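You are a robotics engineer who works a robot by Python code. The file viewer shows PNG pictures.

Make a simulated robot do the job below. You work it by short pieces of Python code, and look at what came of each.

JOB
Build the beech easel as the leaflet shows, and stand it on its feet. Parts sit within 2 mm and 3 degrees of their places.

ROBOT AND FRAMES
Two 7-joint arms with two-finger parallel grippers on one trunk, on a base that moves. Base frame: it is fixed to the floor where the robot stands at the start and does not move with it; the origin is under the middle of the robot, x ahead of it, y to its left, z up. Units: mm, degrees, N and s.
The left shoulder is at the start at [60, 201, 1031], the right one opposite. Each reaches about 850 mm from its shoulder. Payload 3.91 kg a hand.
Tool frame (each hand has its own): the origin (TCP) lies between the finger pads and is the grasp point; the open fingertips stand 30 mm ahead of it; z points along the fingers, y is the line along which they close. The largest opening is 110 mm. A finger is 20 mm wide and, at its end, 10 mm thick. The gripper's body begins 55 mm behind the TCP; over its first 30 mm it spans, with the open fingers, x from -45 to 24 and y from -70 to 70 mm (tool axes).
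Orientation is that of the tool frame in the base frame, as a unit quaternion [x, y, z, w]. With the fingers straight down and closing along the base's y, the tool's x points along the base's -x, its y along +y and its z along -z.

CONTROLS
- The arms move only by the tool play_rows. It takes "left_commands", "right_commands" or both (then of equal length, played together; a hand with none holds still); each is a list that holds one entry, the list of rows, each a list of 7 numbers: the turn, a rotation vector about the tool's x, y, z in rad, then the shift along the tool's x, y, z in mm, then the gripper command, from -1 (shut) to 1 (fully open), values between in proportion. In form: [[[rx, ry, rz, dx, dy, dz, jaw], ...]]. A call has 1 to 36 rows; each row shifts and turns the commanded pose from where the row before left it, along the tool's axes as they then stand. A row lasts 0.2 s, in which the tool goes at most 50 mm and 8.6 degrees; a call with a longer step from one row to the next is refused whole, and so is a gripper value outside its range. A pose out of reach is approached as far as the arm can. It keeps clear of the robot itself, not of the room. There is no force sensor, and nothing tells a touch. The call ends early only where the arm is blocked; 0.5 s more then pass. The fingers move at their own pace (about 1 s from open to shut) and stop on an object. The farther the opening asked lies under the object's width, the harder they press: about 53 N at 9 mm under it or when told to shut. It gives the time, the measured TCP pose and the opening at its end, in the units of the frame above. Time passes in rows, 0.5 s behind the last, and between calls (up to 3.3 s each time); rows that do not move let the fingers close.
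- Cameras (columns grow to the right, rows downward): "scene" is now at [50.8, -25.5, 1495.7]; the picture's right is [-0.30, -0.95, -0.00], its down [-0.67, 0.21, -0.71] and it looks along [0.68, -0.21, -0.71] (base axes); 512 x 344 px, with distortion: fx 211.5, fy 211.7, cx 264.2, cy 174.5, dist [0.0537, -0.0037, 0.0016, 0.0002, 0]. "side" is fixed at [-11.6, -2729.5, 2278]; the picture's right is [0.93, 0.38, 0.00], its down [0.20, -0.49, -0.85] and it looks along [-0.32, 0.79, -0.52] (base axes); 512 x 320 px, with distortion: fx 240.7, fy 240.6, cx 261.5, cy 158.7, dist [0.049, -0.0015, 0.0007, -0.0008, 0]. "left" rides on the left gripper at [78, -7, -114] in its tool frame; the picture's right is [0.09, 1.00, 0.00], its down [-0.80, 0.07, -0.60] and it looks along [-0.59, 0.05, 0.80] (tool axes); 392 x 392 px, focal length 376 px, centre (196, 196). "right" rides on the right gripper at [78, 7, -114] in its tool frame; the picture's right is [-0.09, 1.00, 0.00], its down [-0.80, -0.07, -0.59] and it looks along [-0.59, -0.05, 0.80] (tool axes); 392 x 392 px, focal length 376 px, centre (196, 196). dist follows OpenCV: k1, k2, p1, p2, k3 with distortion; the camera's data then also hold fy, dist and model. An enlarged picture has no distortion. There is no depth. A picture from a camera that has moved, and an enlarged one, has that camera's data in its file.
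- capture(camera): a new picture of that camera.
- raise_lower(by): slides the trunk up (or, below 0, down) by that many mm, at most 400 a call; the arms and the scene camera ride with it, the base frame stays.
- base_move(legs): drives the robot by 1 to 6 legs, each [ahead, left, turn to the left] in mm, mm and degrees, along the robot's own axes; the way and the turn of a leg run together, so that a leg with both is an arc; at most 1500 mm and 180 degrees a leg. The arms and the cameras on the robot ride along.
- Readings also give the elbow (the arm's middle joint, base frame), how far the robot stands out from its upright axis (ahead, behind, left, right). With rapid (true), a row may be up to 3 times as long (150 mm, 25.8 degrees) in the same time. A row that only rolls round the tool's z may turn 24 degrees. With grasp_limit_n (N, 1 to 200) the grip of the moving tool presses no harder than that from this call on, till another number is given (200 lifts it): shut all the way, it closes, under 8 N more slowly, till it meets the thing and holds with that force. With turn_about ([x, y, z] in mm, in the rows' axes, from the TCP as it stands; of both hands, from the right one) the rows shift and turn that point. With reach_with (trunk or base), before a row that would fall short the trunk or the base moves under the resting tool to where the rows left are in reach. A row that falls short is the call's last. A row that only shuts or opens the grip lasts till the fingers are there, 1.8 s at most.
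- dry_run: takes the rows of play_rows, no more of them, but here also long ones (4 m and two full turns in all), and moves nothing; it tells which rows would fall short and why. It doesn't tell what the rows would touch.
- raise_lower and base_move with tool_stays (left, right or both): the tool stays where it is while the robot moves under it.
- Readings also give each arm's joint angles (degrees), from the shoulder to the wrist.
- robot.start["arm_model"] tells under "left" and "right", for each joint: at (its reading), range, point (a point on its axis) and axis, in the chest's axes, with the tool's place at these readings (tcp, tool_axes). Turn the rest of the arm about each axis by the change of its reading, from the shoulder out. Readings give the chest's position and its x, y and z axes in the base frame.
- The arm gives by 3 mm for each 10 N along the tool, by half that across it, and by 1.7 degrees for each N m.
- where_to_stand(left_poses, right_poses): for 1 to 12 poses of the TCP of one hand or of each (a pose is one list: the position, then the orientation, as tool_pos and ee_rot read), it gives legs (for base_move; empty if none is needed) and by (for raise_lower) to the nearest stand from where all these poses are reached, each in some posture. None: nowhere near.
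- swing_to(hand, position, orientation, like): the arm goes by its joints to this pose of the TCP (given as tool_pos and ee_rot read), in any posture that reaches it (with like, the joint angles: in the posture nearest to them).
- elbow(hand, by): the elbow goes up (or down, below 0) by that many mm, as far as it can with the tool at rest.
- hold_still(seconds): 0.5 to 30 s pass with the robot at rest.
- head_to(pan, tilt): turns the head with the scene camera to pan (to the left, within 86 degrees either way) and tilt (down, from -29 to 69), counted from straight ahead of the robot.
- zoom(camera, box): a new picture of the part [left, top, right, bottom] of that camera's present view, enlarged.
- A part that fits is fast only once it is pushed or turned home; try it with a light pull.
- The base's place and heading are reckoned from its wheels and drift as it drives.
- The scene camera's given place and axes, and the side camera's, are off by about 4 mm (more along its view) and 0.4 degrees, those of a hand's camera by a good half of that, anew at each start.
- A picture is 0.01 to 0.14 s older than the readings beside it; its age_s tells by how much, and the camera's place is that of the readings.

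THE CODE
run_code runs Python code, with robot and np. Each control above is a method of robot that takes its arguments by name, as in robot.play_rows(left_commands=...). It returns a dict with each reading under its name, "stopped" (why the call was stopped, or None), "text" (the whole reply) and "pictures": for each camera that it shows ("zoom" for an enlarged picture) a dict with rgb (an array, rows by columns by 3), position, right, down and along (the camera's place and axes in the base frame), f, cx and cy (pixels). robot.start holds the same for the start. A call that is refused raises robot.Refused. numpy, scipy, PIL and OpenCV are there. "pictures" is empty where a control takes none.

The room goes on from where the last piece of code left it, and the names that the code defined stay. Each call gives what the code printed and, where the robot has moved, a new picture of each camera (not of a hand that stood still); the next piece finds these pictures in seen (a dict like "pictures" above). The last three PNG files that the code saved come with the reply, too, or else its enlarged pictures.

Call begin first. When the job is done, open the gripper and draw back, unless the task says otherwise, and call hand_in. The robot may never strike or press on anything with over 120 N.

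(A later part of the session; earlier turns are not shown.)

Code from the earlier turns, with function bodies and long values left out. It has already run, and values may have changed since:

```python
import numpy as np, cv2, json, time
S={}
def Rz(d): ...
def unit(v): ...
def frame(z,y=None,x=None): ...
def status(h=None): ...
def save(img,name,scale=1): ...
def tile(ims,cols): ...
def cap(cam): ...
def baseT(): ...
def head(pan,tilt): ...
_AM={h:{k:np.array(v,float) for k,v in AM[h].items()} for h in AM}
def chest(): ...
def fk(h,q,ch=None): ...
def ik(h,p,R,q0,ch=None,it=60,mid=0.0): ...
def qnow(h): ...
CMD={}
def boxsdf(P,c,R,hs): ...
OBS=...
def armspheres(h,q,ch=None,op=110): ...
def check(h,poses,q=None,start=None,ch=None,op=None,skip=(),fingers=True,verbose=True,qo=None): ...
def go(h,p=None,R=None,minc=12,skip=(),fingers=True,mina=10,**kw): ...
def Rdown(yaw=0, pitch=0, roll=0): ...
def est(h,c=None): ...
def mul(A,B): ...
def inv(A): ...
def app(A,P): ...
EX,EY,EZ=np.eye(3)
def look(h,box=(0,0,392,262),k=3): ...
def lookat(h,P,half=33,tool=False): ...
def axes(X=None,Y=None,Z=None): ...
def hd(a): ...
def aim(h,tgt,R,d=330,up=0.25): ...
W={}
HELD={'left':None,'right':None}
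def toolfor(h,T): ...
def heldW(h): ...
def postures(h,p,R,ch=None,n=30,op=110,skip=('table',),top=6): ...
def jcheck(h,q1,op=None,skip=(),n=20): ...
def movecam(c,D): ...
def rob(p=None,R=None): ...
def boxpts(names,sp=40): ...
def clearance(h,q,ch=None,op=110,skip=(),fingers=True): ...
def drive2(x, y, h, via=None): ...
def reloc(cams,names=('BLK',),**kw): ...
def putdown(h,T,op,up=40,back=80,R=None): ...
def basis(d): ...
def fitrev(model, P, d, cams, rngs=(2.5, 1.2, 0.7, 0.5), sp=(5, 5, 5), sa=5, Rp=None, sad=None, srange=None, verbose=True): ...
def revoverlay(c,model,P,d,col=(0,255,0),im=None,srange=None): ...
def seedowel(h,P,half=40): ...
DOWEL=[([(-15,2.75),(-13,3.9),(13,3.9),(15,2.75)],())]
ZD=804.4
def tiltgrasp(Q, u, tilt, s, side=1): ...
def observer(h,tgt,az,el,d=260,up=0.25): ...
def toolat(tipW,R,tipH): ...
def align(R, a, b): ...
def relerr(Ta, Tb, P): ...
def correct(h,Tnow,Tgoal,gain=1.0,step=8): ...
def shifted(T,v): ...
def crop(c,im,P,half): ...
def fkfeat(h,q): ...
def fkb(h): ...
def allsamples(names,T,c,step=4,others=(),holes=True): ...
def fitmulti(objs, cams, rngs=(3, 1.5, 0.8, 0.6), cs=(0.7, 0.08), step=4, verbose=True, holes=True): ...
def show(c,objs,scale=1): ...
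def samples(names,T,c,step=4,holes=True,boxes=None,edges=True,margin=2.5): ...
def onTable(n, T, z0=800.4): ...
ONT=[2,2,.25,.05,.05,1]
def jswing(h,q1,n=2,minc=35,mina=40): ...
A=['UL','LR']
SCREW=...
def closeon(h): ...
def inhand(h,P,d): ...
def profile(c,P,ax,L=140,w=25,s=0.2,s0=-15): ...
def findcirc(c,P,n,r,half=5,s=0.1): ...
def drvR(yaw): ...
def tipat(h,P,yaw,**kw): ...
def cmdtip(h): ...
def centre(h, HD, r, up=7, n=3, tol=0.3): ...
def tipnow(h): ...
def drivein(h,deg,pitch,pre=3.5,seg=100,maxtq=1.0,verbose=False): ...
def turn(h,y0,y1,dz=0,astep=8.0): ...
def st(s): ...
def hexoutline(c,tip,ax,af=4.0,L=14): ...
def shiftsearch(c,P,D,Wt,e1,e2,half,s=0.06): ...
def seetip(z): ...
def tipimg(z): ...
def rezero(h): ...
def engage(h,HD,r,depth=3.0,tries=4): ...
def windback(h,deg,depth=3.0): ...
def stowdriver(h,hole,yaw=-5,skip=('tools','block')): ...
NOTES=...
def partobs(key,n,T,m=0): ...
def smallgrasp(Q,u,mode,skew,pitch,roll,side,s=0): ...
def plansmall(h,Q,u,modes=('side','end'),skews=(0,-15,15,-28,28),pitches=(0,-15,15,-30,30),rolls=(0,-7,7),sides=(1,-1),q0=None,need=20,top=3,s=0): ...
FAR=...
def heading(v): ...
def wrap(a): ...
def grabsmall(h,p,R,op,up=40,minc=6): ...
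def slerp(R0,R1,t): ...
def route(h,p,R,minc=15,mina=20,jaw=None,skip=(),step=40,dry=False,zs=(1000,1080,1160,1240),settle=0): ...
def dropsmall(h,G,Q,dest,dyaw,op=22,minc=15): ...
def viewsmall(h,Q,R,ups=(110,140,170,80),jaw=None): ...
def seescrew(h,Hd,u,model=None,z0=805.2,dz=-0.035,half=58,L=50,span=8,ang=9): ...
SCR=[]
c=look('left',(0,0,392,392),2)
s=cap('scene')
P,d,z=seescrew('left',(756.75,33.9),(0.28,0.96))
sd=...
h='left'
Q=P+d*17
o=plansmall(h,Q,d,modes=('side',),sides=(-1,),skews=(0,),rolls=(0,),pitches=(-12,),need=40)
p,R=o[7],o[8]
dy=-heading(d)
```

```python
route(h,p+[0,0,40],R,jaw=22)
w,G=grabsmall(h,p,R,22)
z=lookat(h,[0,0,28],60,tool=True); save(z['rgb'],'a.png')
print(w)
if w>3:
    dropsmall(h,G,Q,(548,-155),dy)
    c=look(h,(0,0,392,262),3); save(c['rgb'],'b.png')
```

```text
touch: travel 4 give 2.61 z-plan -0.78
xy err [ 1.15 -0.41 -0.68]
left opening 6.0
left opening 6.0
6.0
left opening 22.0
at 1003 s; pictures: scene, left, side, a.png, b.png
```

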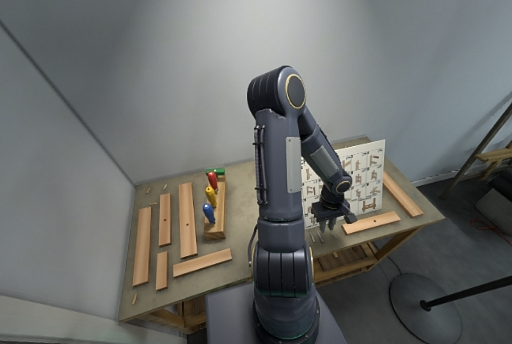

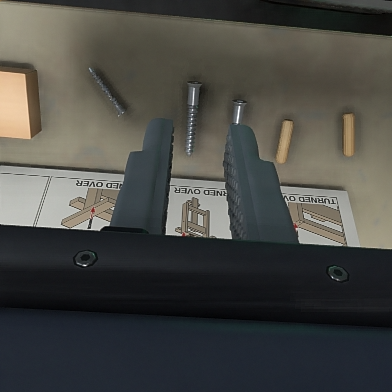

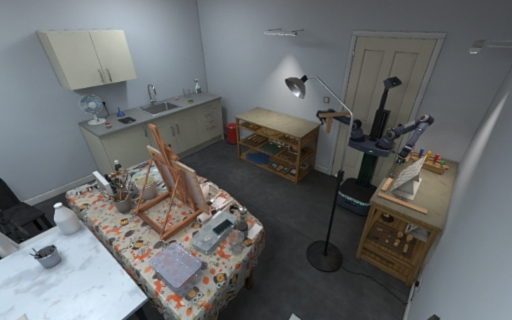

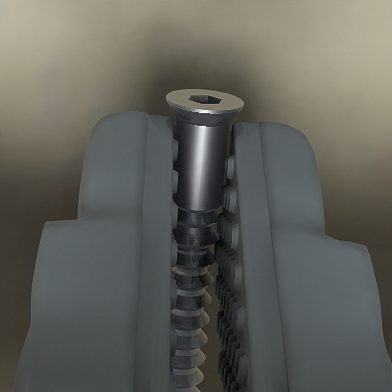

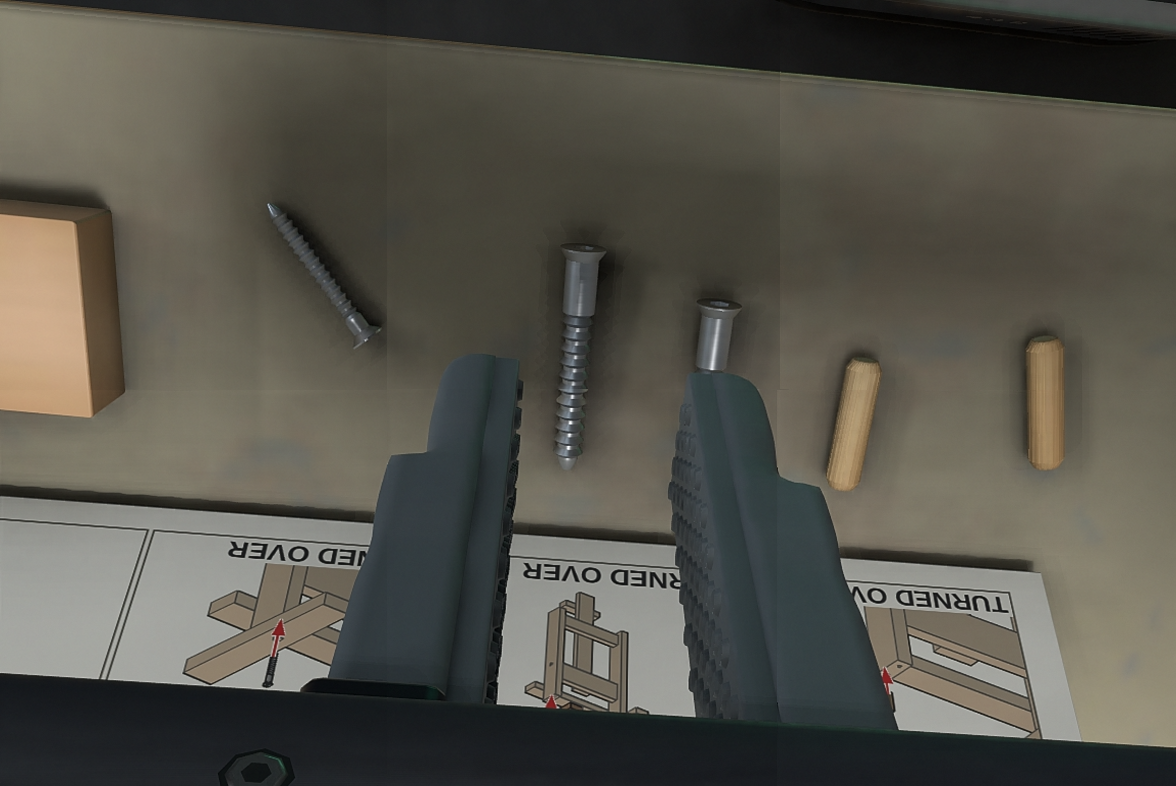

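```python
SCR.append((548,-155))
viewsmall(h,np.array([686,15,805.]),Rdown(0,0),jaw=22)
P,d,z=seescrew(h,(682,-10),(0.15,1)); print(P,d)
save(revoverlay(z,SCREW,P,d),'a.png',2)
Q=P+d*22
for sd in (1,-1):
    print('side',sd); o=plansmall('left',Q,d,modes=('side',),sides=(sd,),skews=(0,),rolls=(0,),need=40,pitches=(0,-10,-20,-30,10,20))
```

```text
left cmd [666.79  14.5  962.51] err [ 0.94  4.44 -0.78] ang [-0.43 -0.01 -0.08] open 22.1
left cmd [666.79  14.5  962.51] err [ 0.66  4.39 -0.95] ang [-0.38 -0.07 -0.13] open 22.1
fitrev d [ 0.09 -0.09 -0.12  0.07 -0.02] sd [0.09 0.07 0.19 0.2  0.15] n 162 med 0.19 inl 0.64
[677.27 -10.31 805.08] [ 0.25  0.97 -0.04]
side 1
  plan ['side', 0, 0, 0, 1, 22.0] clear 6 leaf:50 [ 92.  34.  16. 124. -77.  13. -19.]
side -1
at 1006 s; pictures: scene, left, side, a.png
```

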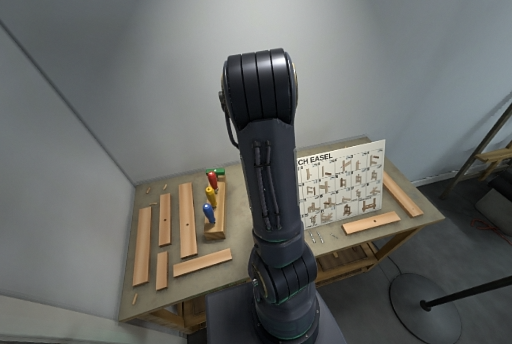

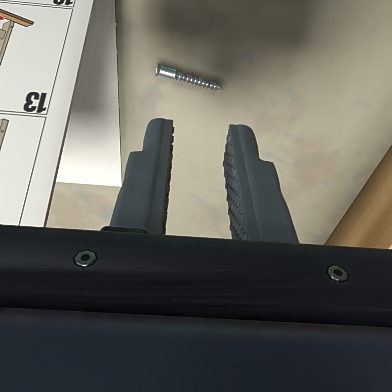

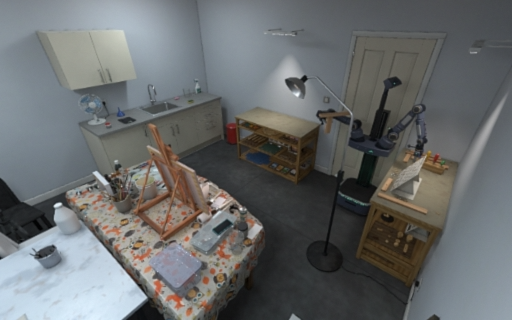

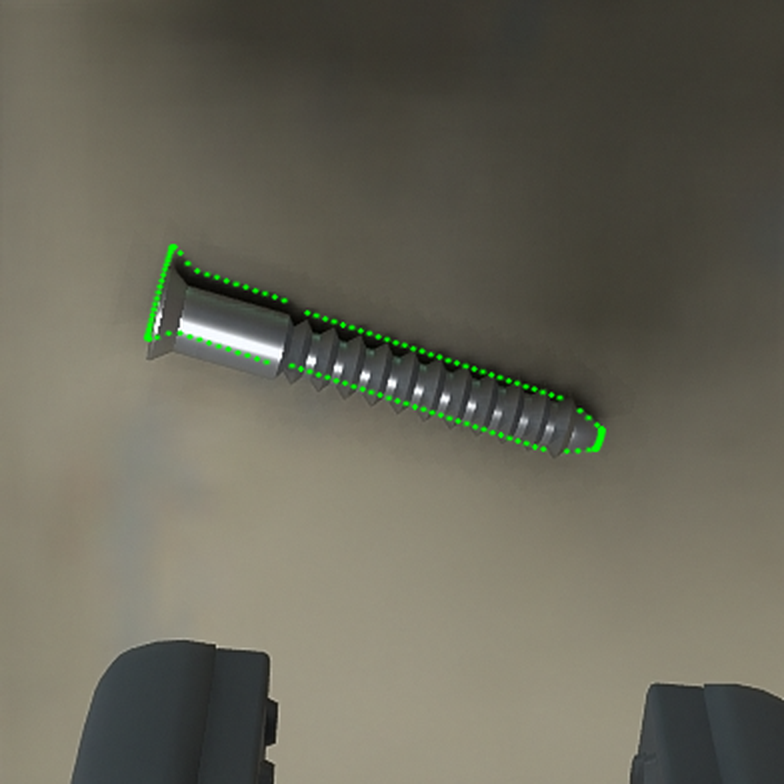

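```python
print(rezero(h))
P2,d2=fitrev(SCREW,P+[2,-0.4,0],unit([0.22,0.975,-0.035]),[z],rngs=(0.8,.6,.5),sp=(.7,.7,0.2),sad=(EZ,0.2));save(revoverlay(z,SCREW,P2,d2),'a.png',2);P,d=P2,d2;print(P,d)
Q=P+d*28
for sd,pt in [(1,10),(1,20),(1,30),(-1,-20),(-1,-30),(-1,-40),(-1,-50)]:
  for sk in (0,20,-20):
    p,R=smallgrasp(Q,d,'side',sk,pt,0,sd);q,e=ik(h,p,R,qnow(h),it=60)
    print(sd,pt,sk,'e %.1f'%e,q.round(),clearance(h,q,None,24,('table',)))
```

```text
[ 0.66  4.39 -0.95]
fitrev d [ 0.28  0.04 -0.11  0.08  0.55] sd [0.09 0.05 0.19 0.2  0.15] n 164 med 0.17 inl 0.63
[679.55 -10.67 804.97] [ 0.21  0.98 -0.04]
1 10 0 e 0.1 [113.  37.  32. 124. -61.  10. -43.] (28.696745688671626, 'leaf:45')
1 10 20 e 0.0 [ 99.  33.  15. 126. -62.  -1. -19.] (22.10885061198348, 'leaf:45')
1 10 -20 e 0.0 [119.  40.  41. 121. -61.  19. -64.] (25.258004570103907, 'leaf:53')
1 20 0 e 0.2 [126.  42.  41. 122. -27.  11. -85.] (38.06120890595298, 'tools:68')
1 20 20 e 0.1 [121.  40.  33. 126. -61.  -3. -31.] (33.2812068388158, 'leaf:45')
1 20 -20 e 0.2 [126.  44.  44. 117. -32.  22. -98.] (40.05058977225062, 'tools:68')
1 30 0 e 0.2 [ 109.   39.   12.  118. -122.  -28.   10.] (18.630322950246985, 'tools:68')
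1 30 20 e 0.1 [126.  43.  30. 125. -93. -15.  -6.] (25.422332144466772, 'tools:71')
1 30 -20 e 0.0 [ 125.   45.   37.  112.    1.   29. -133.] (22.341903250498618, 'tools:68')
-1 -20 0 e 0.1 [118.  39.  31. 122.  14.  10.  57.] (1.7194488272116022, 'leaf:66')
-1 -20 20 e 0.1 [125.  41.  37. 126.  24.  -1.  63.] (2.255466114568938, 'leaf:69')
-1 -20 -20 e 0.0 [113.  38.  27. 117.   3.  19.  51.] (9.869004113452673, 'leaf:66')
-1 -30 0 e 0.0 [126.  43.  33. 118.  30.  19.  34.] (26.57114837737186, 'leaf:66')
-1 -30 20 e 0.1 [126.  43.  31. 125.  86.  15.  -6.] (30.771005642244177, 'leaf:69')
-1 -30 -20 e 0.0 [119.  42.  29. 112.  13.  30.  36.] (22.590020577355993, 'leaf:66')
-1 -40 0 e 0.0 [126.  47.  27. 114.  42.  32.  18.] (-3.803103285894096, 'tools:75')
-1 -40 20 e 0.0 [126.  46.  23. 123.  81.  30.  -6.] (3.507941479424467, 'tools:77')
-1 -40 -20 e 0.0 [121.  47.  27. 106.  20.  41.  27.] (5.820029814718836, 'tools:75')
-1 -50 0 e 0.2 [126.  51.  23. 108.  45.  45.  13.] (-39.402996185275256, 'tools:77')
-1 -50 20 e 0.2 [126.  51.  17. 119.  76.  44.  -6.] (-31.156120331136222, 'tools:77')
-1 -50 -20 e 0.0 [122.  52.  26.  99.  22.  53.  23.] (-27.60968457390819, 'tools:77')
at 1006 s; pictures: a.png
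```

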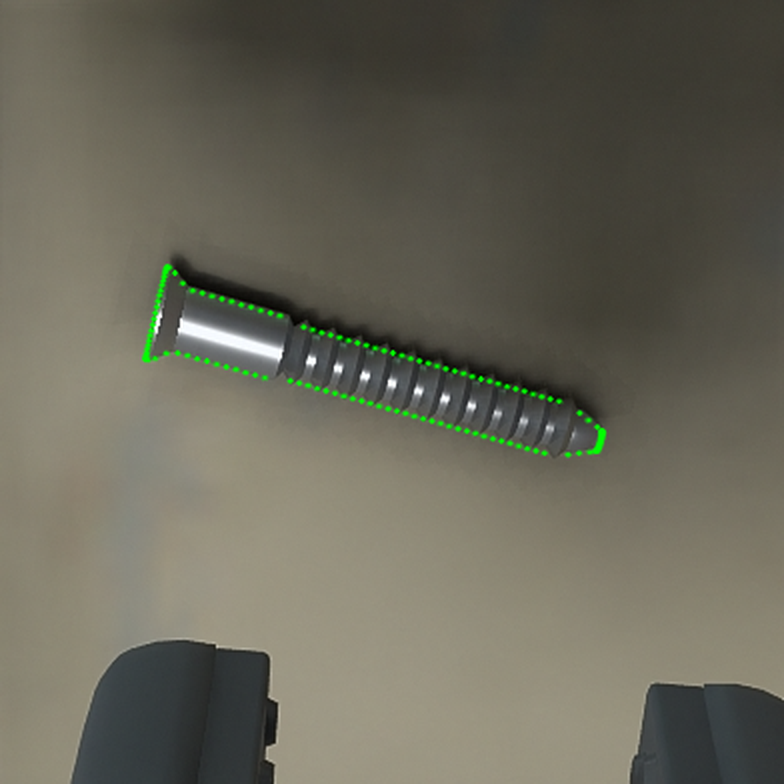

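```python
Q=P+d*26
p,R=smallgrasp(Q,d,'side',0,14,0,1)
route(h,p+[0,8,60],R,jaw=22,minc=20,settle=1);print(rezero(h),qnow(h))
w,G=grabsmall(h,p,R,22,up=35,minc=15)
z=lookat(h,[0,0,28],60,tool=True); save(z['rgb'],'a.png')
print(w)
if w>3:
    dropsmall(h,G,Q,(585,35),-heading(d))
    c=look(h,(0,0,392,262),2); save(c['rgb'],'b.png')
```

```text
[ 0.36 -2.69 -1.33] [124.9  26.1  40.8 126.3 -10.   15.8 -94.1]
touch: travel 5 give 2.61 z-plan -1.41
xy err [-0.21 -0.88 -1.47]
left opening 6.4
left opening 6.4
6.4
left opening 22.2
at 1030 s; pictures: scene, left, side, a.png, b.png
```

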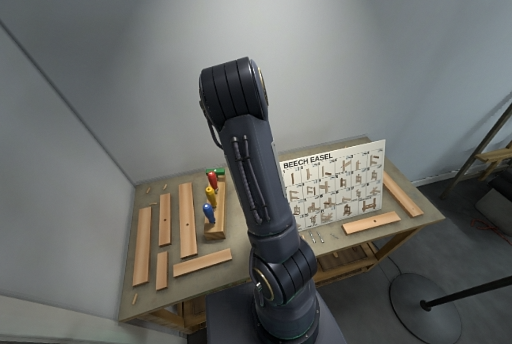

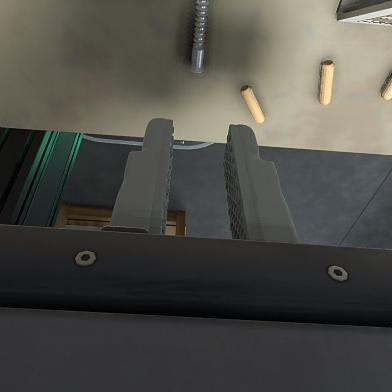

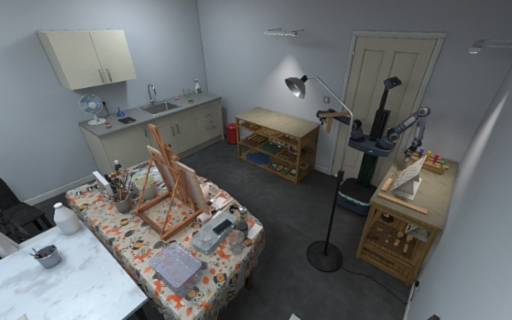

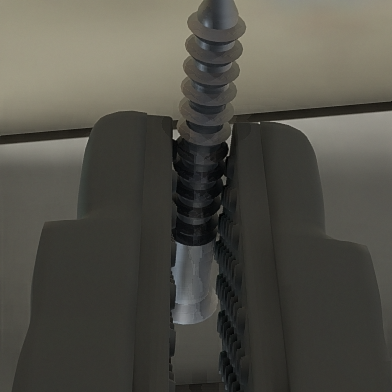

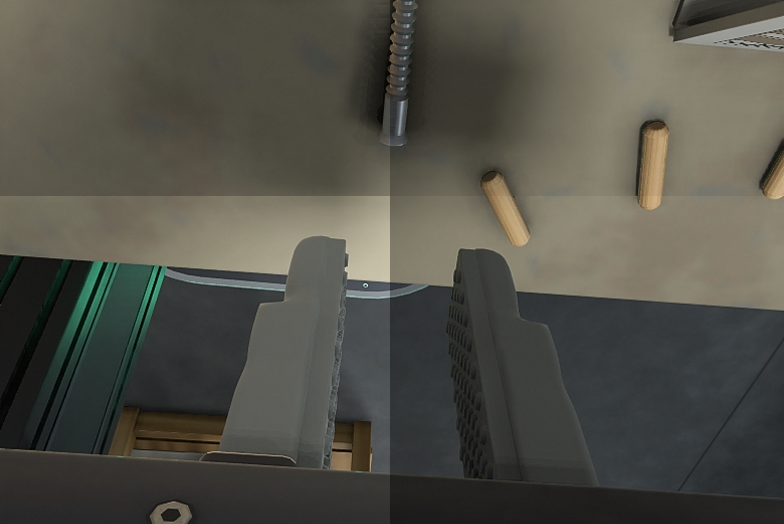

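```python
SCR.append((585,35))
go(h,[600,35,1200],Rdown(-40,0),quiet=True);status('left')
p,R=rob([400,200,1280],Rdown(0,30))
qs=postures('left',p,R,op=22,top=5)
for q in qs[:5]: print(jcheck('left',q))
```

```text
left [ 598.71   38.38 1199.9 ] x [-0.76  0.65 -0.01] z [ 0.01 -0.01 -1.  ] open 22.2 J [109.8, -41.5, 13.0, 119.0, 12.1, 81.6, -47.3]
[-19.  -7.   5. 104. -31.  64.  28.] margin 48 clear 256 shoulders elbow [ 533.  116. 1450.]
[ -5.  -8.  18. 104. -29.  63.  26.] margin 48 clear 256 shoulders elbow [ 524.  120. 1453.]
[-58.  -8. -28. 104. -37.  68.  33.] margin 47 clear 256 shoulders elbow [ 559.  101. 1440.]
[ 67. -31.  62. 104.  12.  59. -10.] margin 48 clear 256 shoulders elbow [ 354.  147. 1467.]
[ 76. -40.  60. 104.  27.  62. -23.] margin 44 clear 256 shoulders elbow [ 294.  134. 1455.]
((100.79953080568254, 'shoulders'), 258.3207194731616, np.float64(1200.3972961514692))
((100.79953080568254, 'shoulders'), 258.3207194731616, np.float64(1199.5599423415879))
((100.79953080568254, 'shoulders'), 258.3207194731616, np.float64(1200.3972961514692))
((100.79953080568254, 'shoulders'), 258.3207194731616, np.float64(1200.3972961514692))
((100.79953080568254, 'shoulders'), 255.1478135494579, np.float64(1200.3972961514692))
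at 1035 s; pictures: scene, left, side
```

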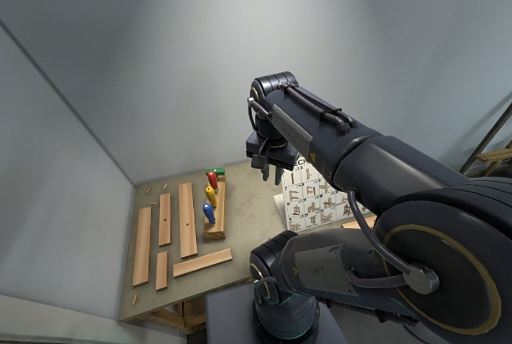

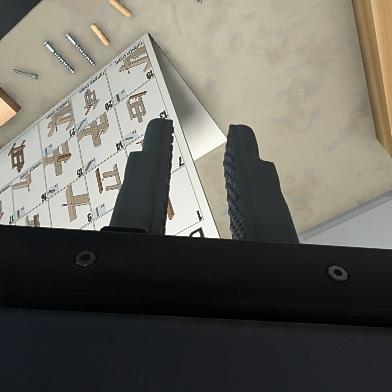

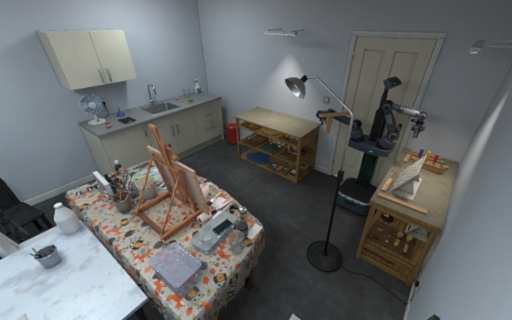

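```python
jswing('left',qs[1],n=2)
print(app(heldW('right'),boxpts(A)).min(0),app(heldW('right'),boxpts(A)).max(0))
drive2(150,27,0,via=(130,60))
head(0,50);status()
```

```text
jswing (100.79953080568254, 'shoulders') arm 258 zmin 1200
swing left err [ 1.26  0.35 -0.92] [0.05 0.1  0.06] J [ 50.9 -24.5  13.9 111.7  -8.9  72.6 -10.4] elbow [ 410.73  167.78 1467.5 ]
swing left err [ 0.58  0.49 -0.45] [ 0.17 -0.14  0.14] J [ -5.   -8.1  17.8 104.5 -28.7  63.8  26.1] elbow [ 526.5   122.89 1454.  ]
[-245.66 -418.19 1137.74] [   4.65 -113.52 1358.43]
base [131.55  61.75 -91.34] None [502.0, 287.0, 390.0, 592.0]
base [150.53  22.84   0.96] None [502.0, 287.0, 389.0, 592.0]
left [ 551.66  223.37 1280.1 ] x [-0.87 -0.01 -0.5 ] z [ 0.5   0.01 -0.87] open 22.2 J [-5.0, -8.1, 17.8, 104.5, -28.7, 63.8, 26.1]
right [ 610.39 -337.77 1268.5 ] x [-0.01 -0.02 -1.  ] z [ 0.58  0.82 -0.02] open 59.2 J [96.4, 60.6, 107.4, 93.2, -0.9, 55.4, -72.1]
at 1050 s; pictures: scene, right, left, side
```

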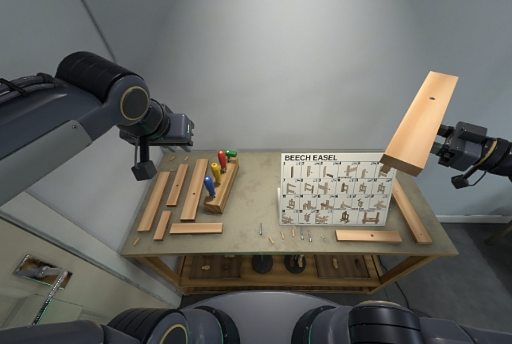

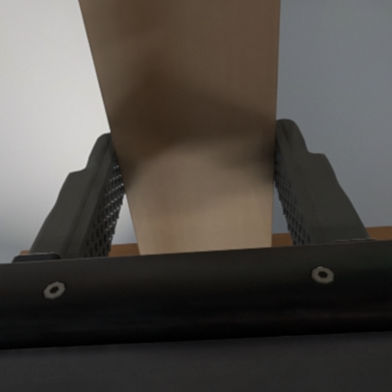

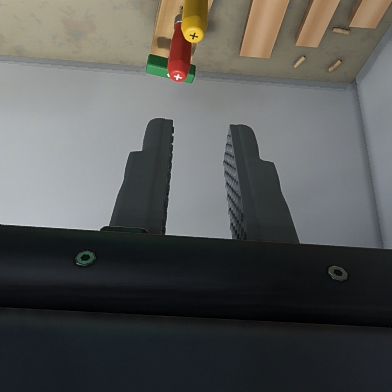

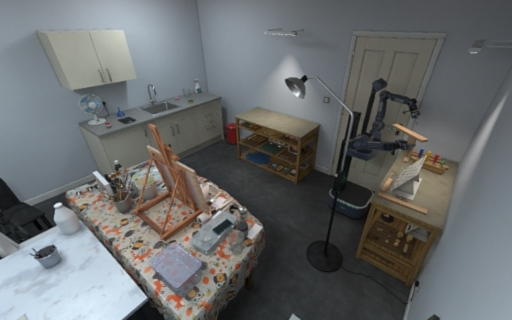

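```python
h='left'
R=Rdown(0,-5);p=aim(h,[740,230,850],R,380,0.2);print(p)
go(h,p,R,jaw=60,settle=2,quiet=True);rezero(h)
c=look(h,(0,0,392,262),2);D=reloc([c],('BLK','UR','TR'),span=35,ang=4,st=2);c=movecam(c,D)
save(show(c,[('BLK',W['BLK']),('UR',W['UR']),('TR',W['TR'])]),'a.png')
print(HELD['right'],est('right'),S['chest position'])
```

```text
[ 677.79  223.94 1084.85]
search 1.5 [-3. 11.  0.]
fit ['BLK'] d [-0.7  -0.34 -0.85  0.04 -0.01 -0.38] sd [0.08 0.05 0.43 0.05 0.05 0.03] n 149 med 0.09 inl 0.79 
reloc: turn -1.12 shift at landmark [  2.06 -11.87   0.  ] base [148.82  23.57  -0.16]
(['UL', 'LR'], (array([  30.3 , -111.29,   23.24]), array([[ 1.  ,  0.01, -0.  ],
       [ 0.  , -0.  ,  1.  ],
       [ 0.01, -1.  , -0.  ]]))) (array([ 600.53, -346.79, 1267.9 ]), array([[-0.  , -0.81,  0.59],
       [-0.02,  0.59,  0.81],
       [-1.  , -0.01, -0.02]])) [152.9, -19.9, 1139.0]
at 1052 s; pictures: scene, left, side, a.png
```

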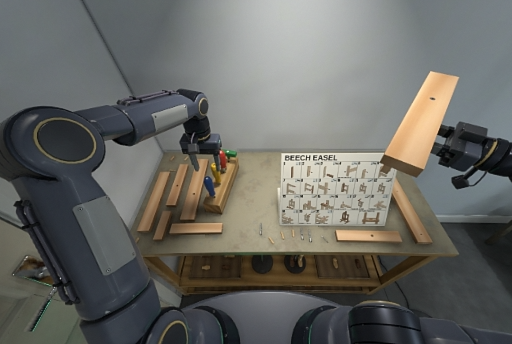

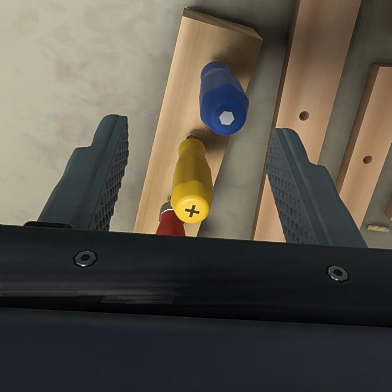

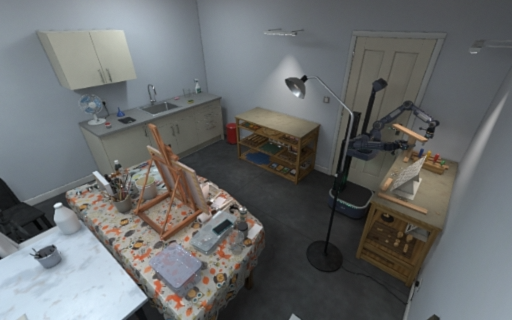

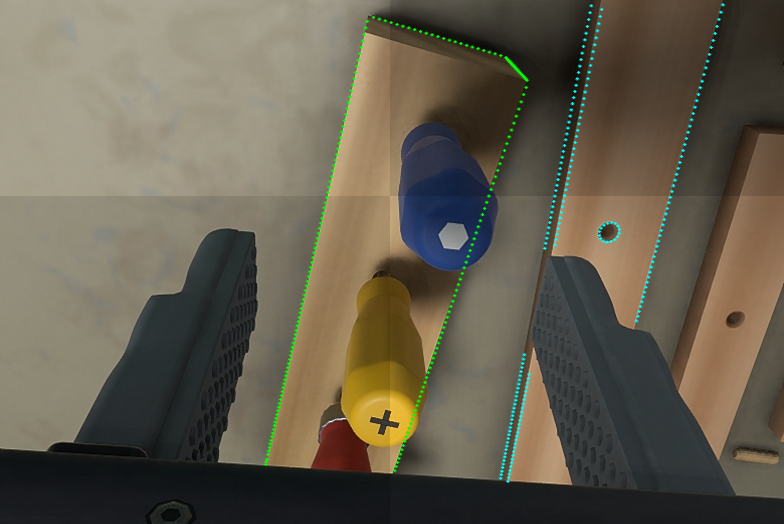

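```python
go('left',[520,330,1200],Rdown(0,10),quiet=True)
h='right';rezero(h)
TA=(np.array([428,112,920.4]),axes(X=EZ,Z=EX))
pg,Rg=toolfor(h,TA);print(pg,Rg)
R0=CMD[h][1];Ra=frame(hd(70),x=-EZ);p1=np.array([540,-170,1270.])
path=[(p1,Ra),(p1,Ra@Rz(90)),(p1,Ra@Rz(179)),([530,60,1200],Rg),(pg+[0,0,60],Rg),(pg+[0,0,3],Rg)]
o=check(h,path,skip=('table',));print(_AM[h]['range'])
```

```text
[539.49  89.64 890.16] [[-0.    1.   -0.  ]
 [-0.01  0.    1.  ]
 [ 1.    0.    0.01]]
chk [ 540. -170. 1270.] ikerr 0.0 clear 125 leaf:held arm 279 [ 91.  60. 111. 116.   3.  42. -70.]
chk [ 540. -170. 1270.] ikerr 0.3 clear 134 leaf:held arm 279 [ 98.  39. 100. 116.  37.  51. -10.]
chk [ 540. -170. 1270.] ikerr 0.3 clear 114 leaf:held arm 279 [101.  20.  88. 116.  58.  66.  62.]
chk [ 530.   60. 1200.] ikerr 0.0 clear 65 leaf:held arm 174 [ 40.  47.  65. 120.  57.  33.  51.]
chk [539.  90. 950.] ikerr 0.0 clear 37 block:held arm 176 [ 38.  86.  42. 107.  43.  31.  24.]
chk [539.  90. 893.] ikerr 0.0 clear 37 block:held arm 207 [ 38.  92.  37. 100.  40.  35.  22.]
[[-129.  129.]
 [ -84.  118.]
 [-147.  147.]
 [   2.  152.]
 [-164.  164.]
 [-115.  115.]
 [-172.  172.]]
at 1054 s; pictures: scene, left, side
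```

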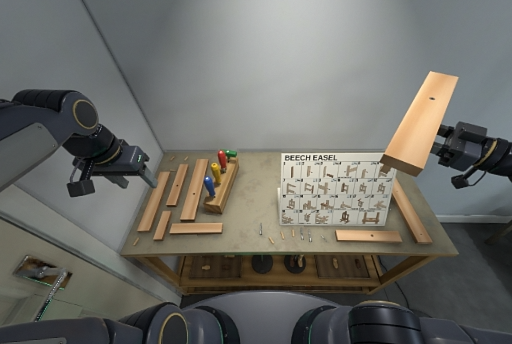

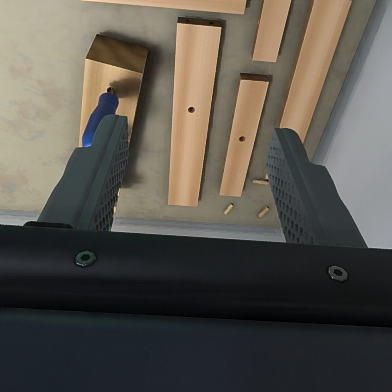

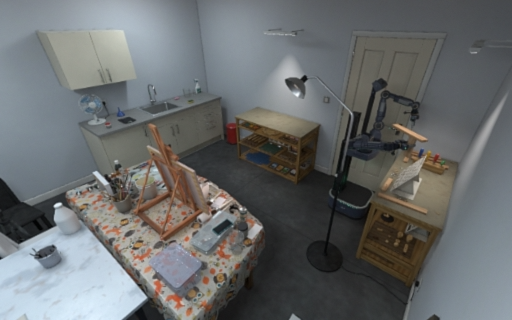

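```python
for p,R in path[:5]:
    go(h,p,R,quiet=True,step=30); print(qnow(h),clearance(h,qnow(h),None,60))
print(rezero(h))
```

```text
[ 90.6  60.  110.9 116.4   3.   42.3 -69.4] (138.12290649466917, 'neck')
[ 98.1  39.6 100.5 116.4  37.   50.5 -10.2] (135.9471772772374, 'leaf:held')
[102.1  19.8  89.6 116.2  57.2  66.3  62.5] (115.28522719907583, 'leaf:held')
[ 40.   46.6  65.3 119.8  57.6  33.4  50.5] (105.04877217566685, 'leaf:held')
[ 38.   85.2  41.8 107.4  44.4  31.7  23.3] (36.71563679525045, 'block:held')
[ 2.22 -1.09  0.07]
at 1068 s; pictures: scene, right, side
```

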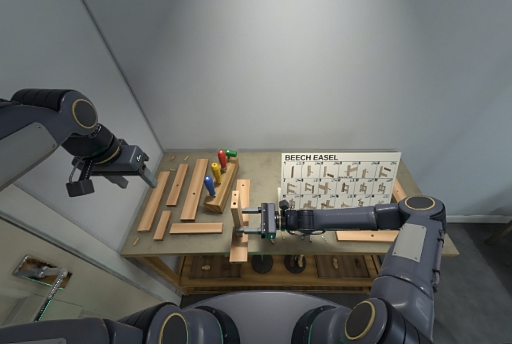

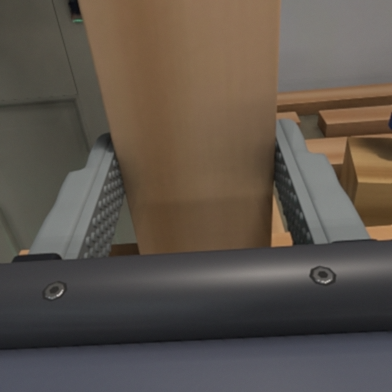

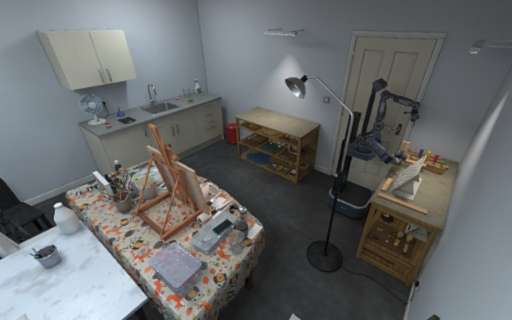

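```python
def obs(h,tgt,az,el,d=300,k=2,box=(0,0,392,262),minc=20,mina=25,jaw=None,up=0.25,**kw):
    p,R=observer(h,tgt,az,el,d,up);route(h,p,R,minc=minc,mina=mina,settle=2,jaw=jaw,**kw);rezero(h);return look(h,box,k)
for az in (-90,-120,-60,60,90,120):
    p,R=observer('left',[590,112,920],az,45,380);print(az,p.round(),end=' ');check('left',[(p,R)])
```

```text
-90 [ 585.  264. 1112.] chk [ 585.  264. 1112.] ikerr 0.0 clear 97 tools:f arm 122 [ 14.  16.   7.  99.   1.  66. -98.]
-120 [ 662.  246. 1112.] chk [ 662.  246. 1112.] ikerr 0.0 clear 83 tools:f arm 130 [  13.   35.   16.   73.   -9.   84. -115.]
-60 [ 510.  241. 1112.] chk [ 510.  241. 1112.] ikerr 0.0 clear 148 tools:f arm 85 [  5.  -2.   0. 122.   1.  49. -68.]
60 [ 518.  -22. 1112.] chk [ 518.  -22. 1112.] ikerr 0.0 clear 160 shoulders arm 28 [-34.  42.  27.  94. -47.  85. 138.]
90 [ 595.  -40. 1112.] chk [ 595.  -40. 1112.] ikerr 0.0 clear 99 leaf:f arm 32 [-35.  55.  18.  68. -40.  96. 150.]
120 [ 670.  -17. 1112.] chk [ 670.  -17. 1112.] ikerr 0.0 clear 58 leaf:f arm 32 [-31.  66.  10.  42. -32. 107. 161.]
at 1068 s; pictures: none, as the robot has not moved
```

```python
c1=obs('left',[600,112,930],-110,45,400)
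c2=obs('left',[600,112,930],-60,40,400)
T0=heldW('right')
(T1,),cs=fitmulti([(A,T0,[3,3,3,1.5,1.5,1.5])],[c1,c2],rngs=(4,2,1,.7))
print(relerr(T1,T0,[-110,0,340]),relerr(T1,T0,[100,0,110]))
save(tile([show(c,[(A,T1)]) for c in cs],2),'a.png')
```

```text
obj ['UL', 'LR'] d [ 1.87 -0.45  0.73  0.29 -0.19  0.35] n 785 med 0.19 inl 0.58
  cams [[-0.97, 0.03, -0.27, 0.02, 0.01, -0.03], [0.86, -0.0, 0.23, -0.02, -0.01, 0.02]]
(array([2.19, 1.11, 1.28]), array([ 0.29, -0.19,  0.35])) (array([ 1.51, -1.37,  0.53]), array([ 0.29, -0.19,  0.35]))
at 1074 s; pictures: scene, left, side, a.png
```

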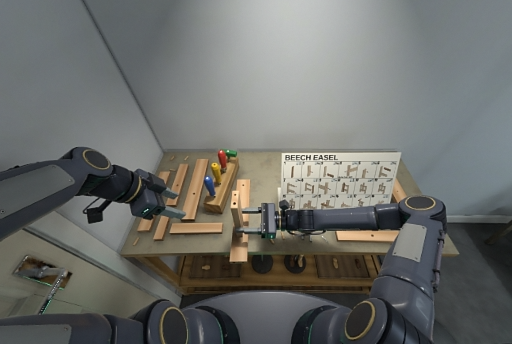

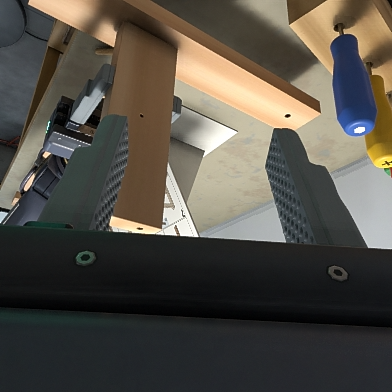

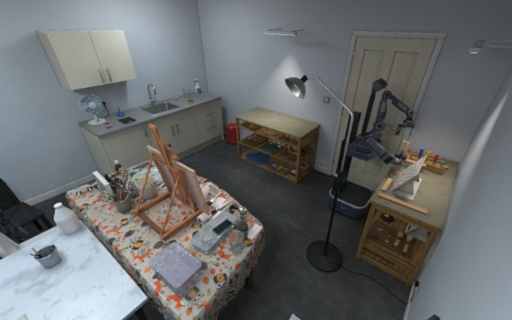

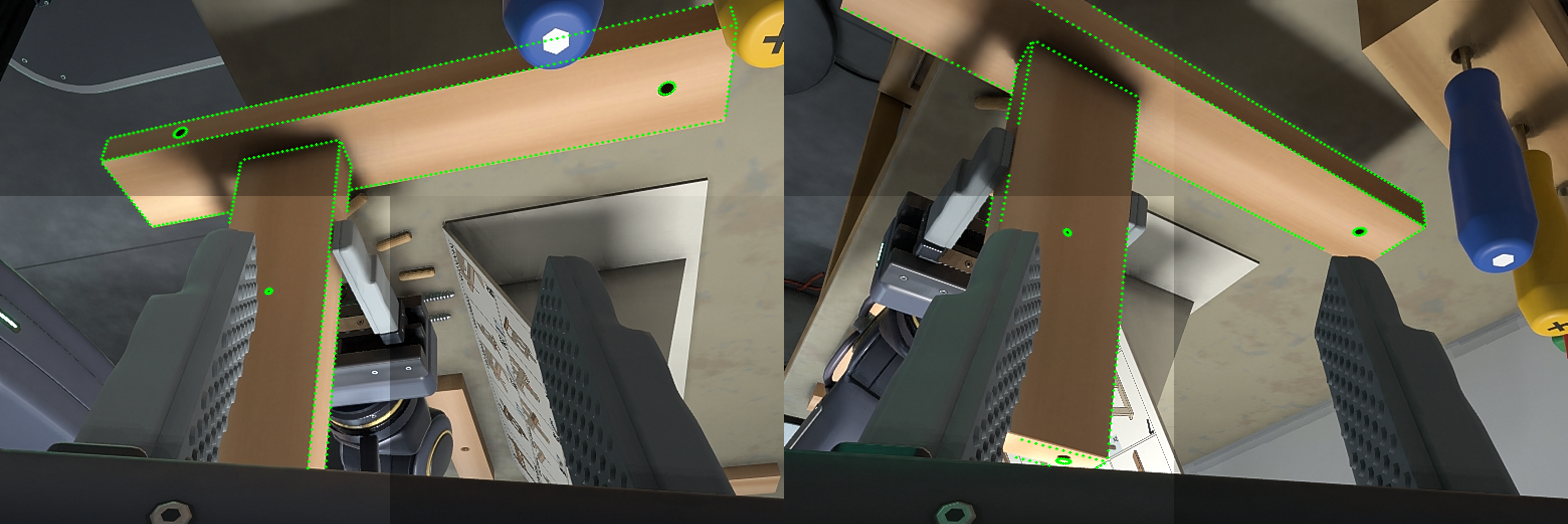

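```python
h='right';HELD[h]=(A,mul(inv(est(h)),(T1[0]-[1,0,0],T1[1])))
Tn=putdown(h,TA,90,up=30,back=70);print(Tn)
W['A']=onTable(A,Tn)
c1=look('left',(0,0,392,262),2)
(T1,),cs=fitmulti([(A,W['A'],ONT)],[c1],rngs=(3,1.5,1,.7));print(T1)
save(show(cs[0],[(A,T1)]),'a.png')
```

```text
touch after 5 give 2.0
right opening 90.3
(array([428.65, 111.87, 920.24]), array([[ 0., -0.,  1.],
       [-0., -1., -0.],
       [ 1., -0., -0.]]))
  obj ['UL', 'LR'] d [ 0.34  0.56 -0.06 -0.03 -0.01  0.1 ] n 334 med 0.18 inl 0.77
  cams [[-0.04, -0.07, 0.44, 0.05, 0.0, -0.01]]
(array([428.97, 112.2 , 920.32]), array([[-0., -0.,  1.],
       [ 0., -1., -0.],
       [ 1.,  0.,  0.]]))
at 1082 s; pictures: scene, right, side, a.png
```

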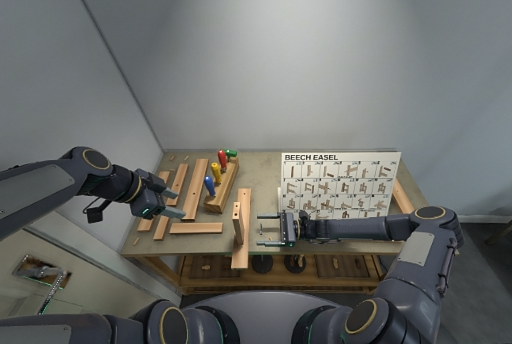

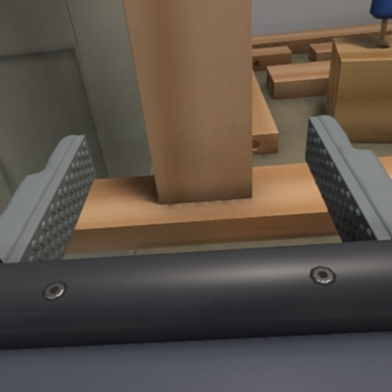

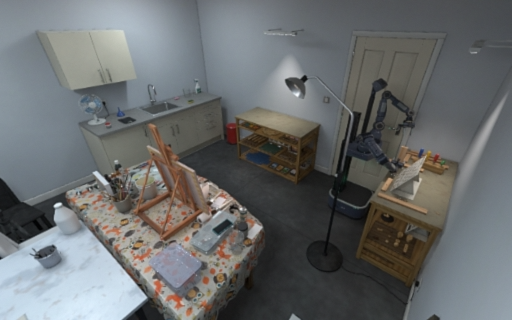

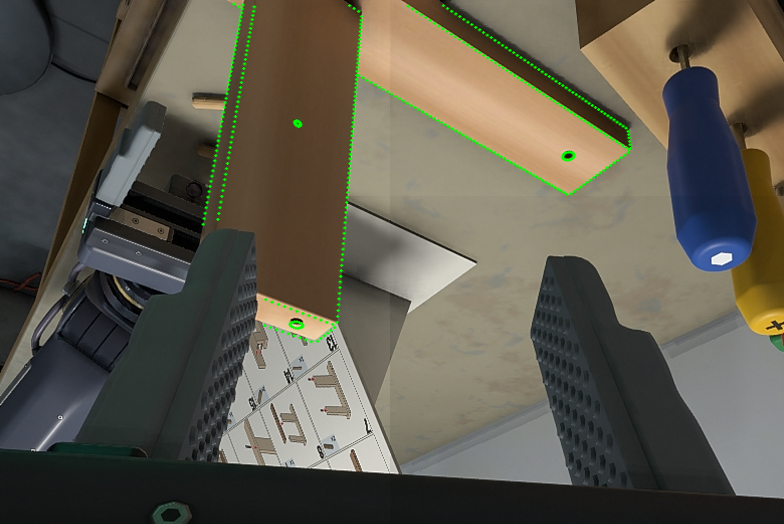

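```python
W['A']=onTable(A,T1)
def asmobs(names=None,T=None,m=0):
    for k in [k for k in OBS if k.startswith('a_')]: del OBS[k]
    for n in (names or []): partobs('a_'+n,n,T,m)
asmobs(A,W['A'])
h='right'
go(h,CMD[h][0]+[-20,-20,110],quiet=True,minc=10)
Qg=np.array([533.5,-4.5,ZD])
R=Rdown(20,10);route(h,aim(h,Qg,R,280,0.3),R,jaw=24,settle=2);print(rezero(h),qnow(h))
Q,u,z=seedowel(h,Qg);print(Q,u,heading(u));save(revoverlay(z,DOWEL,Q,u),'a.png')
if u[0]<0:u=-u
p,R=tiltgrasp(Q,u,45,-9.5)
check(h,[(p+[0,0,60],R),(p,R)],skip=('table',),op=24)
H5=app(W['A'],[-100,0,310])
for yaw in (-135,-120,-105,-150,-90):
    Ri=Rdown(yaw,-45);pi=H5+[0,0,24]-Ri@np.array([10,0,30.]);print(yaw);check(h,[([560,-20,1100],slerp(R,Ri,.5)),(pi+[0,0,60],Ri),(pi,Ri)],skip=('table','a_UL'),op=10)
```

```text
[-0.75 -0.63 -0.03] [-36.6  37.8  -7.  127.6 -45.   20.6  52.2]
fitrev d [ 0.04 -0.21 -0.08 -0.03  0.77] sd [0.15 0.05 0.27 0.1  0.17] n 120 med 0.05 inl 0.99
[531.84  -5.1  804.32] [-0.84 -0.54  0.  ] -147.4823313156854
chk [512. -18. 889.] ikerr 0.2 clear 54 platform arm 83 [-68.  86. -49. 140. -18. -68.  44.]
chk [512. -18. 829.] ikerr 0.0 clear 51 leaf:f arm 73 [-64.  97. -42. 134.  -9. -72.  42.]
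-135
chk [ 560.  -20. 1100.] ikerr 0.2 clear 69 a_LR:12 arm 202 [-35.  13. -12. 129. -17.   8.  86.]
chk [719.  91. 919.] ikerr 0.1 clear 25 leaf:14 arm 183 [-10.  63.  11.  94.  19.  -9. 122.]
chk [719.  91. 859.] ikerr 0.0 clear 27 leaf:73 arm 234 [ -5.  72.  15.  90.  14. -14. 120.]
-120
chk [ 560.  -20. 1100.] ikerr 0.1 clear 69 a_LR:12 arm 202 [-21.  14.   2. 124. -10.  17.  70.]
chk [725.  87. 919.] ikerr 0.0 clear 12 leaf:14 arm 196 [-3. 64. 16. 88. 26.  6. 97.]
chk [725.  87. 859.] ikerr 0.0 clear -8 leaf:74 arm 256 [ 2. 73. 20. 84. 24.  2. 92.]
-105
chk [ 560.  -20. 1100.] ikerr 0.0 clear 69 a_LR:12 arm 202 [-15.  15.   7. 120.  -6.  26.  60.]
chk [732.  84. 919.] ikerr 0.0 clear -16 leaf:74 arm 209 [-3. 66. 12. 78. 27. 25. 86.]
chk [732.  84. 859.] ikerr 0.0 clear -41 leaf:74 arm 265 [ 0. 74. 14. 75. 27. 22. 81.]
-150
chk [ 560.  -20. 1100.] ikerr 0.2 clear 68 a_LR:12 arm 195 [-41.  13. -15. 132. -90.   7. -13.]
chk [714.  97. 919.] ikerr 0.2 clear 24 a_LR:2 arm 186 [ -29.   63.   -7.   96. -161.   16.  -29.]
chk [714.  97. 859.] ikerr 0.0 clear 35 a_LR:75 arm 197 [ -22.   72.   -1.   93. -161.   23.  -36.]
-90
chk [ 560.  -20. 1100.] ikerr 0.0 clear 69 a_LR:12 arm 202 [-14.  17.   9. 116.  -6.  34.  53.]
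chk [739.  83. 919.] ikerr 0.0 clear -45 leaf:75 arm 219 [-4. 71.  9. 66. 23. 44. 80.]
chk [739.  83. 859.] ikerr 0.0 clear -42 leaf:77 arm 274 [-2. 78. 10. 62. 23. 41. 76.]
at 1088 s; pictures: scene, right, side, a.png
```

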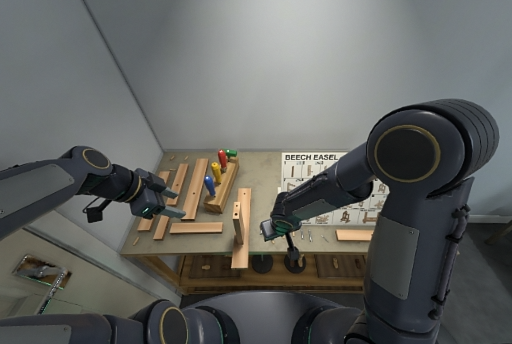

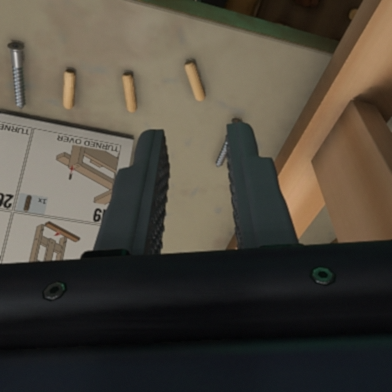

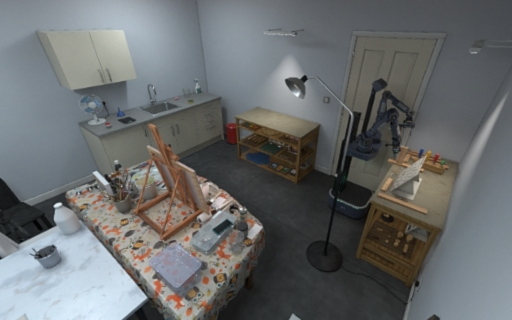

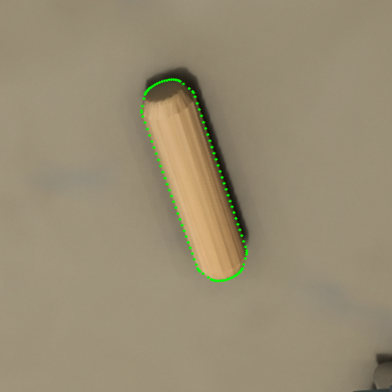

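```python
for tl in (50,55,60,65):
    p,R=tiltgrasp(Q,u,tl,-9.5);print('tilt',tl)
    o=check(h,[(p+[0,0,40],R),(p,R)],skip=('table',),op=24)
    f,Pp,r=armspheres(h,o[-1][3],None,24);print('  table',(boxsdf(Pp,*OBS['table'])-r).min())
    for yaw in (-130,-140,-150):
        Ri=Rdown(yaw,tl-90);pi=H5+[0,0,24]-Ri@np.array([10,0,30.]);oo=check(h,[([560,-20,1100],slerp(R,Ri,.5)),(pi+[0,0,50],Ri),(pi,Ri)],skip=('table','a_UL'),op=10,verbose=False)
        print('   ',yaw,[('%.0f %s'%x[1]) for x in oo[1:]],oo[-1][3].round())
```

```text
tilt 50
chk [510. -19. 867.] ikerr 0.2 clear 48 platform arm 67 [-66.  95. -45. 139.  -7. -78.  43.]
chk [510. -19. 827.] ikerr 0.0 clear 48 platform arm 62 [-63. 102. -41. 134.  -2. -80.  41.]
  table 44.314748209376035
    -130 ['23 leaf:14', '21 leaf:74'] [-10.  70.   8.  87.  11.  -3. 125.]
    -140 ['35 a_LR:30', '36 leaf:14'] [-19.  70.  -0.  89.  11. -10. 142.]
    -150 ['30 a_LR:2', '23 a_LR:77'] [ -56.   87.  -50.   90.  -51.  -28. -102.]
tilt 55
chk [508. -20. 866.] ikerr 0.2 clear 43 platform arm 57 [-65. 100. -42. 139.  -0. -86.  42.]
chk [508. -20. 826.] ikerr 0.0 clear 43 platform arm 57 [-63. 106. -38. 134.   4. -87.  41.]
  table 37.7464812757822
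    -130 ['29 leaf:14', '27 leaf:74'] [-16.  70.   1.  84.   8.   4. 134.]
    -140 ['33 a_LR:30', '41 leaf:14'] [-24.  70.  -6.  86.  13.  -1. 145.]
    -150 ['37 a_LR:2', '33 a_LR:75'] [ -27.   70.   -6.   87. -118.    9.  -73.]
tilt 60
chk [506. -21. 864.] ikerr 0.3 clear 38 platform arm 53 [-64. 104. -40. 138.   6. -93.  42.]
chk [506. -21. 824.] ikerr 0.0 clear 38 platform arm 56 [-62. 110. -36. 132.  11. -93.  40.]
  table 31.117762715617168
    -130 ['36 leaf:14', '34 leaf:74'] [-22.  70.  -5.  81.   9.  11. 138.]
    -140 ['32 a_LR:30', '46 leaf:14'] [-29.  71. -12.  83.  17.   7. 146.]
    -150 ['42 leaf:42', '39 a_LR:75'] [ -38.   73.  -22.   83. -143.   -6.  -36.]
tilt 65
chk [504. -23. 862.] ikerr 0.2 clear 35 platform arm 47 [-63. 108. -37. 137.  13. -99.  42.]
chk [504. -23. 822.] ikerr 0.0 clear 37 platform arm 59 [-61. 114. -34. 131.  16. -99.  40.]
  table 24.529689091148544
    -130 ['36 a_LR:30', '42 leaf:75'] [-27.  71. -12.  77.  13.  19. 140.]
    -140 ['29 a_LR:30', '52 leaf:14'] [-34.  72. -19.  78.  22.  16. 147.]
    -150 ['40 leaf:42', '49 a_LR:75'] [ -39.   74.  -23.   79. -160.  -15.  -18.]
at 1088 s; pictures: none, as the robot has not moved
```

```python
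def chat(z,dx=0,dy=0):
    cp,cR=chest();return np.array([cp[0]+dx,cp[1]+dy,z]),cR
tl=55;p,R=tiltgrasp(Q,u,tl,-9.5)
for cz in (1140,1060,1000,940):
    ch=chat(cz);print('chest',cz)
    q0,e=ik(h,*CMD[h],qnow(h),ch)
    o=check(h,[(p+[0,0,40],R),(p,R)],skip=('table',),op=24,ch=ch,q=q0)
    f,Pp,r=armspheres(h,o[-1][3],ch,24);print('  table',(boxsdf(Pp,*OBS['table'])-r).min(),'elbow',fk(h,o[-1][3],ch)[2][3].round())
    for yaw in (-135,-142):
        Ri=Rdown(yaw,tl-90);pi=H5+[0,0,24]-Ri@np.array([10,0,30.]);oo=check(h,[([560,-20,1100],slerp(R,Ri,.5)),(pi+[0,0,50],Ri),(pi,Ri)],skip=('table','a_UL'),op=10,verbose=False,ch=ch,q=q0)
        print('   ',yaw,[('%.0f %s'%x[1]) for x in oo[1:]],oo[-1][3].round())
```

```text
chest 1140
chk [508. -20. 866.] ikerr 0.2 clear 43 platform arm 56 [-65. 101. -42. 138.   0. -86.  42.]
chk [508. -20. 826.] ikerr 0.0 clear 43 platform arm 57 [-63. 107. -38. 133.   5. -87.  41.]
  table 37.74649148178299 elbow [ 360.  126. 1147.]
    -135 ['34 leaf:14', '38 leaf:74'] [-20.  70.  -2.  85.  11.   1. 139.]
    -142 ['31 a_LR:30', '42 leaf:14'] [-26.  71.  -8.  86.  17.  -3. 145.]
chest 1060
chk [508. -20. 866.] ikerr 0.3 clear 43 platform arm 76 [-71.  85. -53. 147. -14. -79.  43.]
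chk [508. -20. 826.] ikerr 0.0 clear 43 platform arm 68 [-67.  93. -46. 143.  -6. -84.  42.]
  table 37.74609338642787 elbow [ 343.  120. 1152.]
    -135 ['34 leaf:14', '38 leaf:74'] [-23.  60.  -2.  88. -11.   8. 163.]
    -142 ['31 a_LR:30', '42 leaf:14'] [-30.  60. -10.  89.  -4.   5. 168.]
chest 1000
chk [508. -20. 866.] ikerr 4.0 clear 68 leaf:f arm 198 [  17.   45.   40.  149. -161.   56.  123.]
chk [508. -20. 826.] ikerr 1.2 clear 47 platform arm 231 [  52.   97.   66.  148. -161.   80.   65.]
  table 38.05989860347728 elbow [ 417. -410.  870.]
    -135 ['34 leaf:14', '38 leaf:74'] [-24.  53.  -1.  88. -12.  15. 166.]
    -142 ['31 a_LR:30', '42 leaf:14'] [-33.  53. -11.  89.  -3.  13. 168.]
chest 940
chk [508. -20. 866.] ikerr 0.2 clear 71 leaf:f arm 212 [ -10.   19.   18.  149. -161.   35.  143.]
chk [508. -20. 826.] ikerr 4.5 clear 51 leaf:f arm 221 [   7.   34.   32.  149. -161.   48.  133.]
  table 38.36819454103545 elbow [ 399. -295. 1194.]
    -135 ['34 leaf:14', '38 leaf:74'] [-26.  47.   0.  86. -13.  24. 167.]
    -142 ['31 a_LR:30', '42 leaf:14'] [-37.  47. -13.  87.  -1.  21. 168.]
at 1088 s; pictures: none, as the robot has not moved
```

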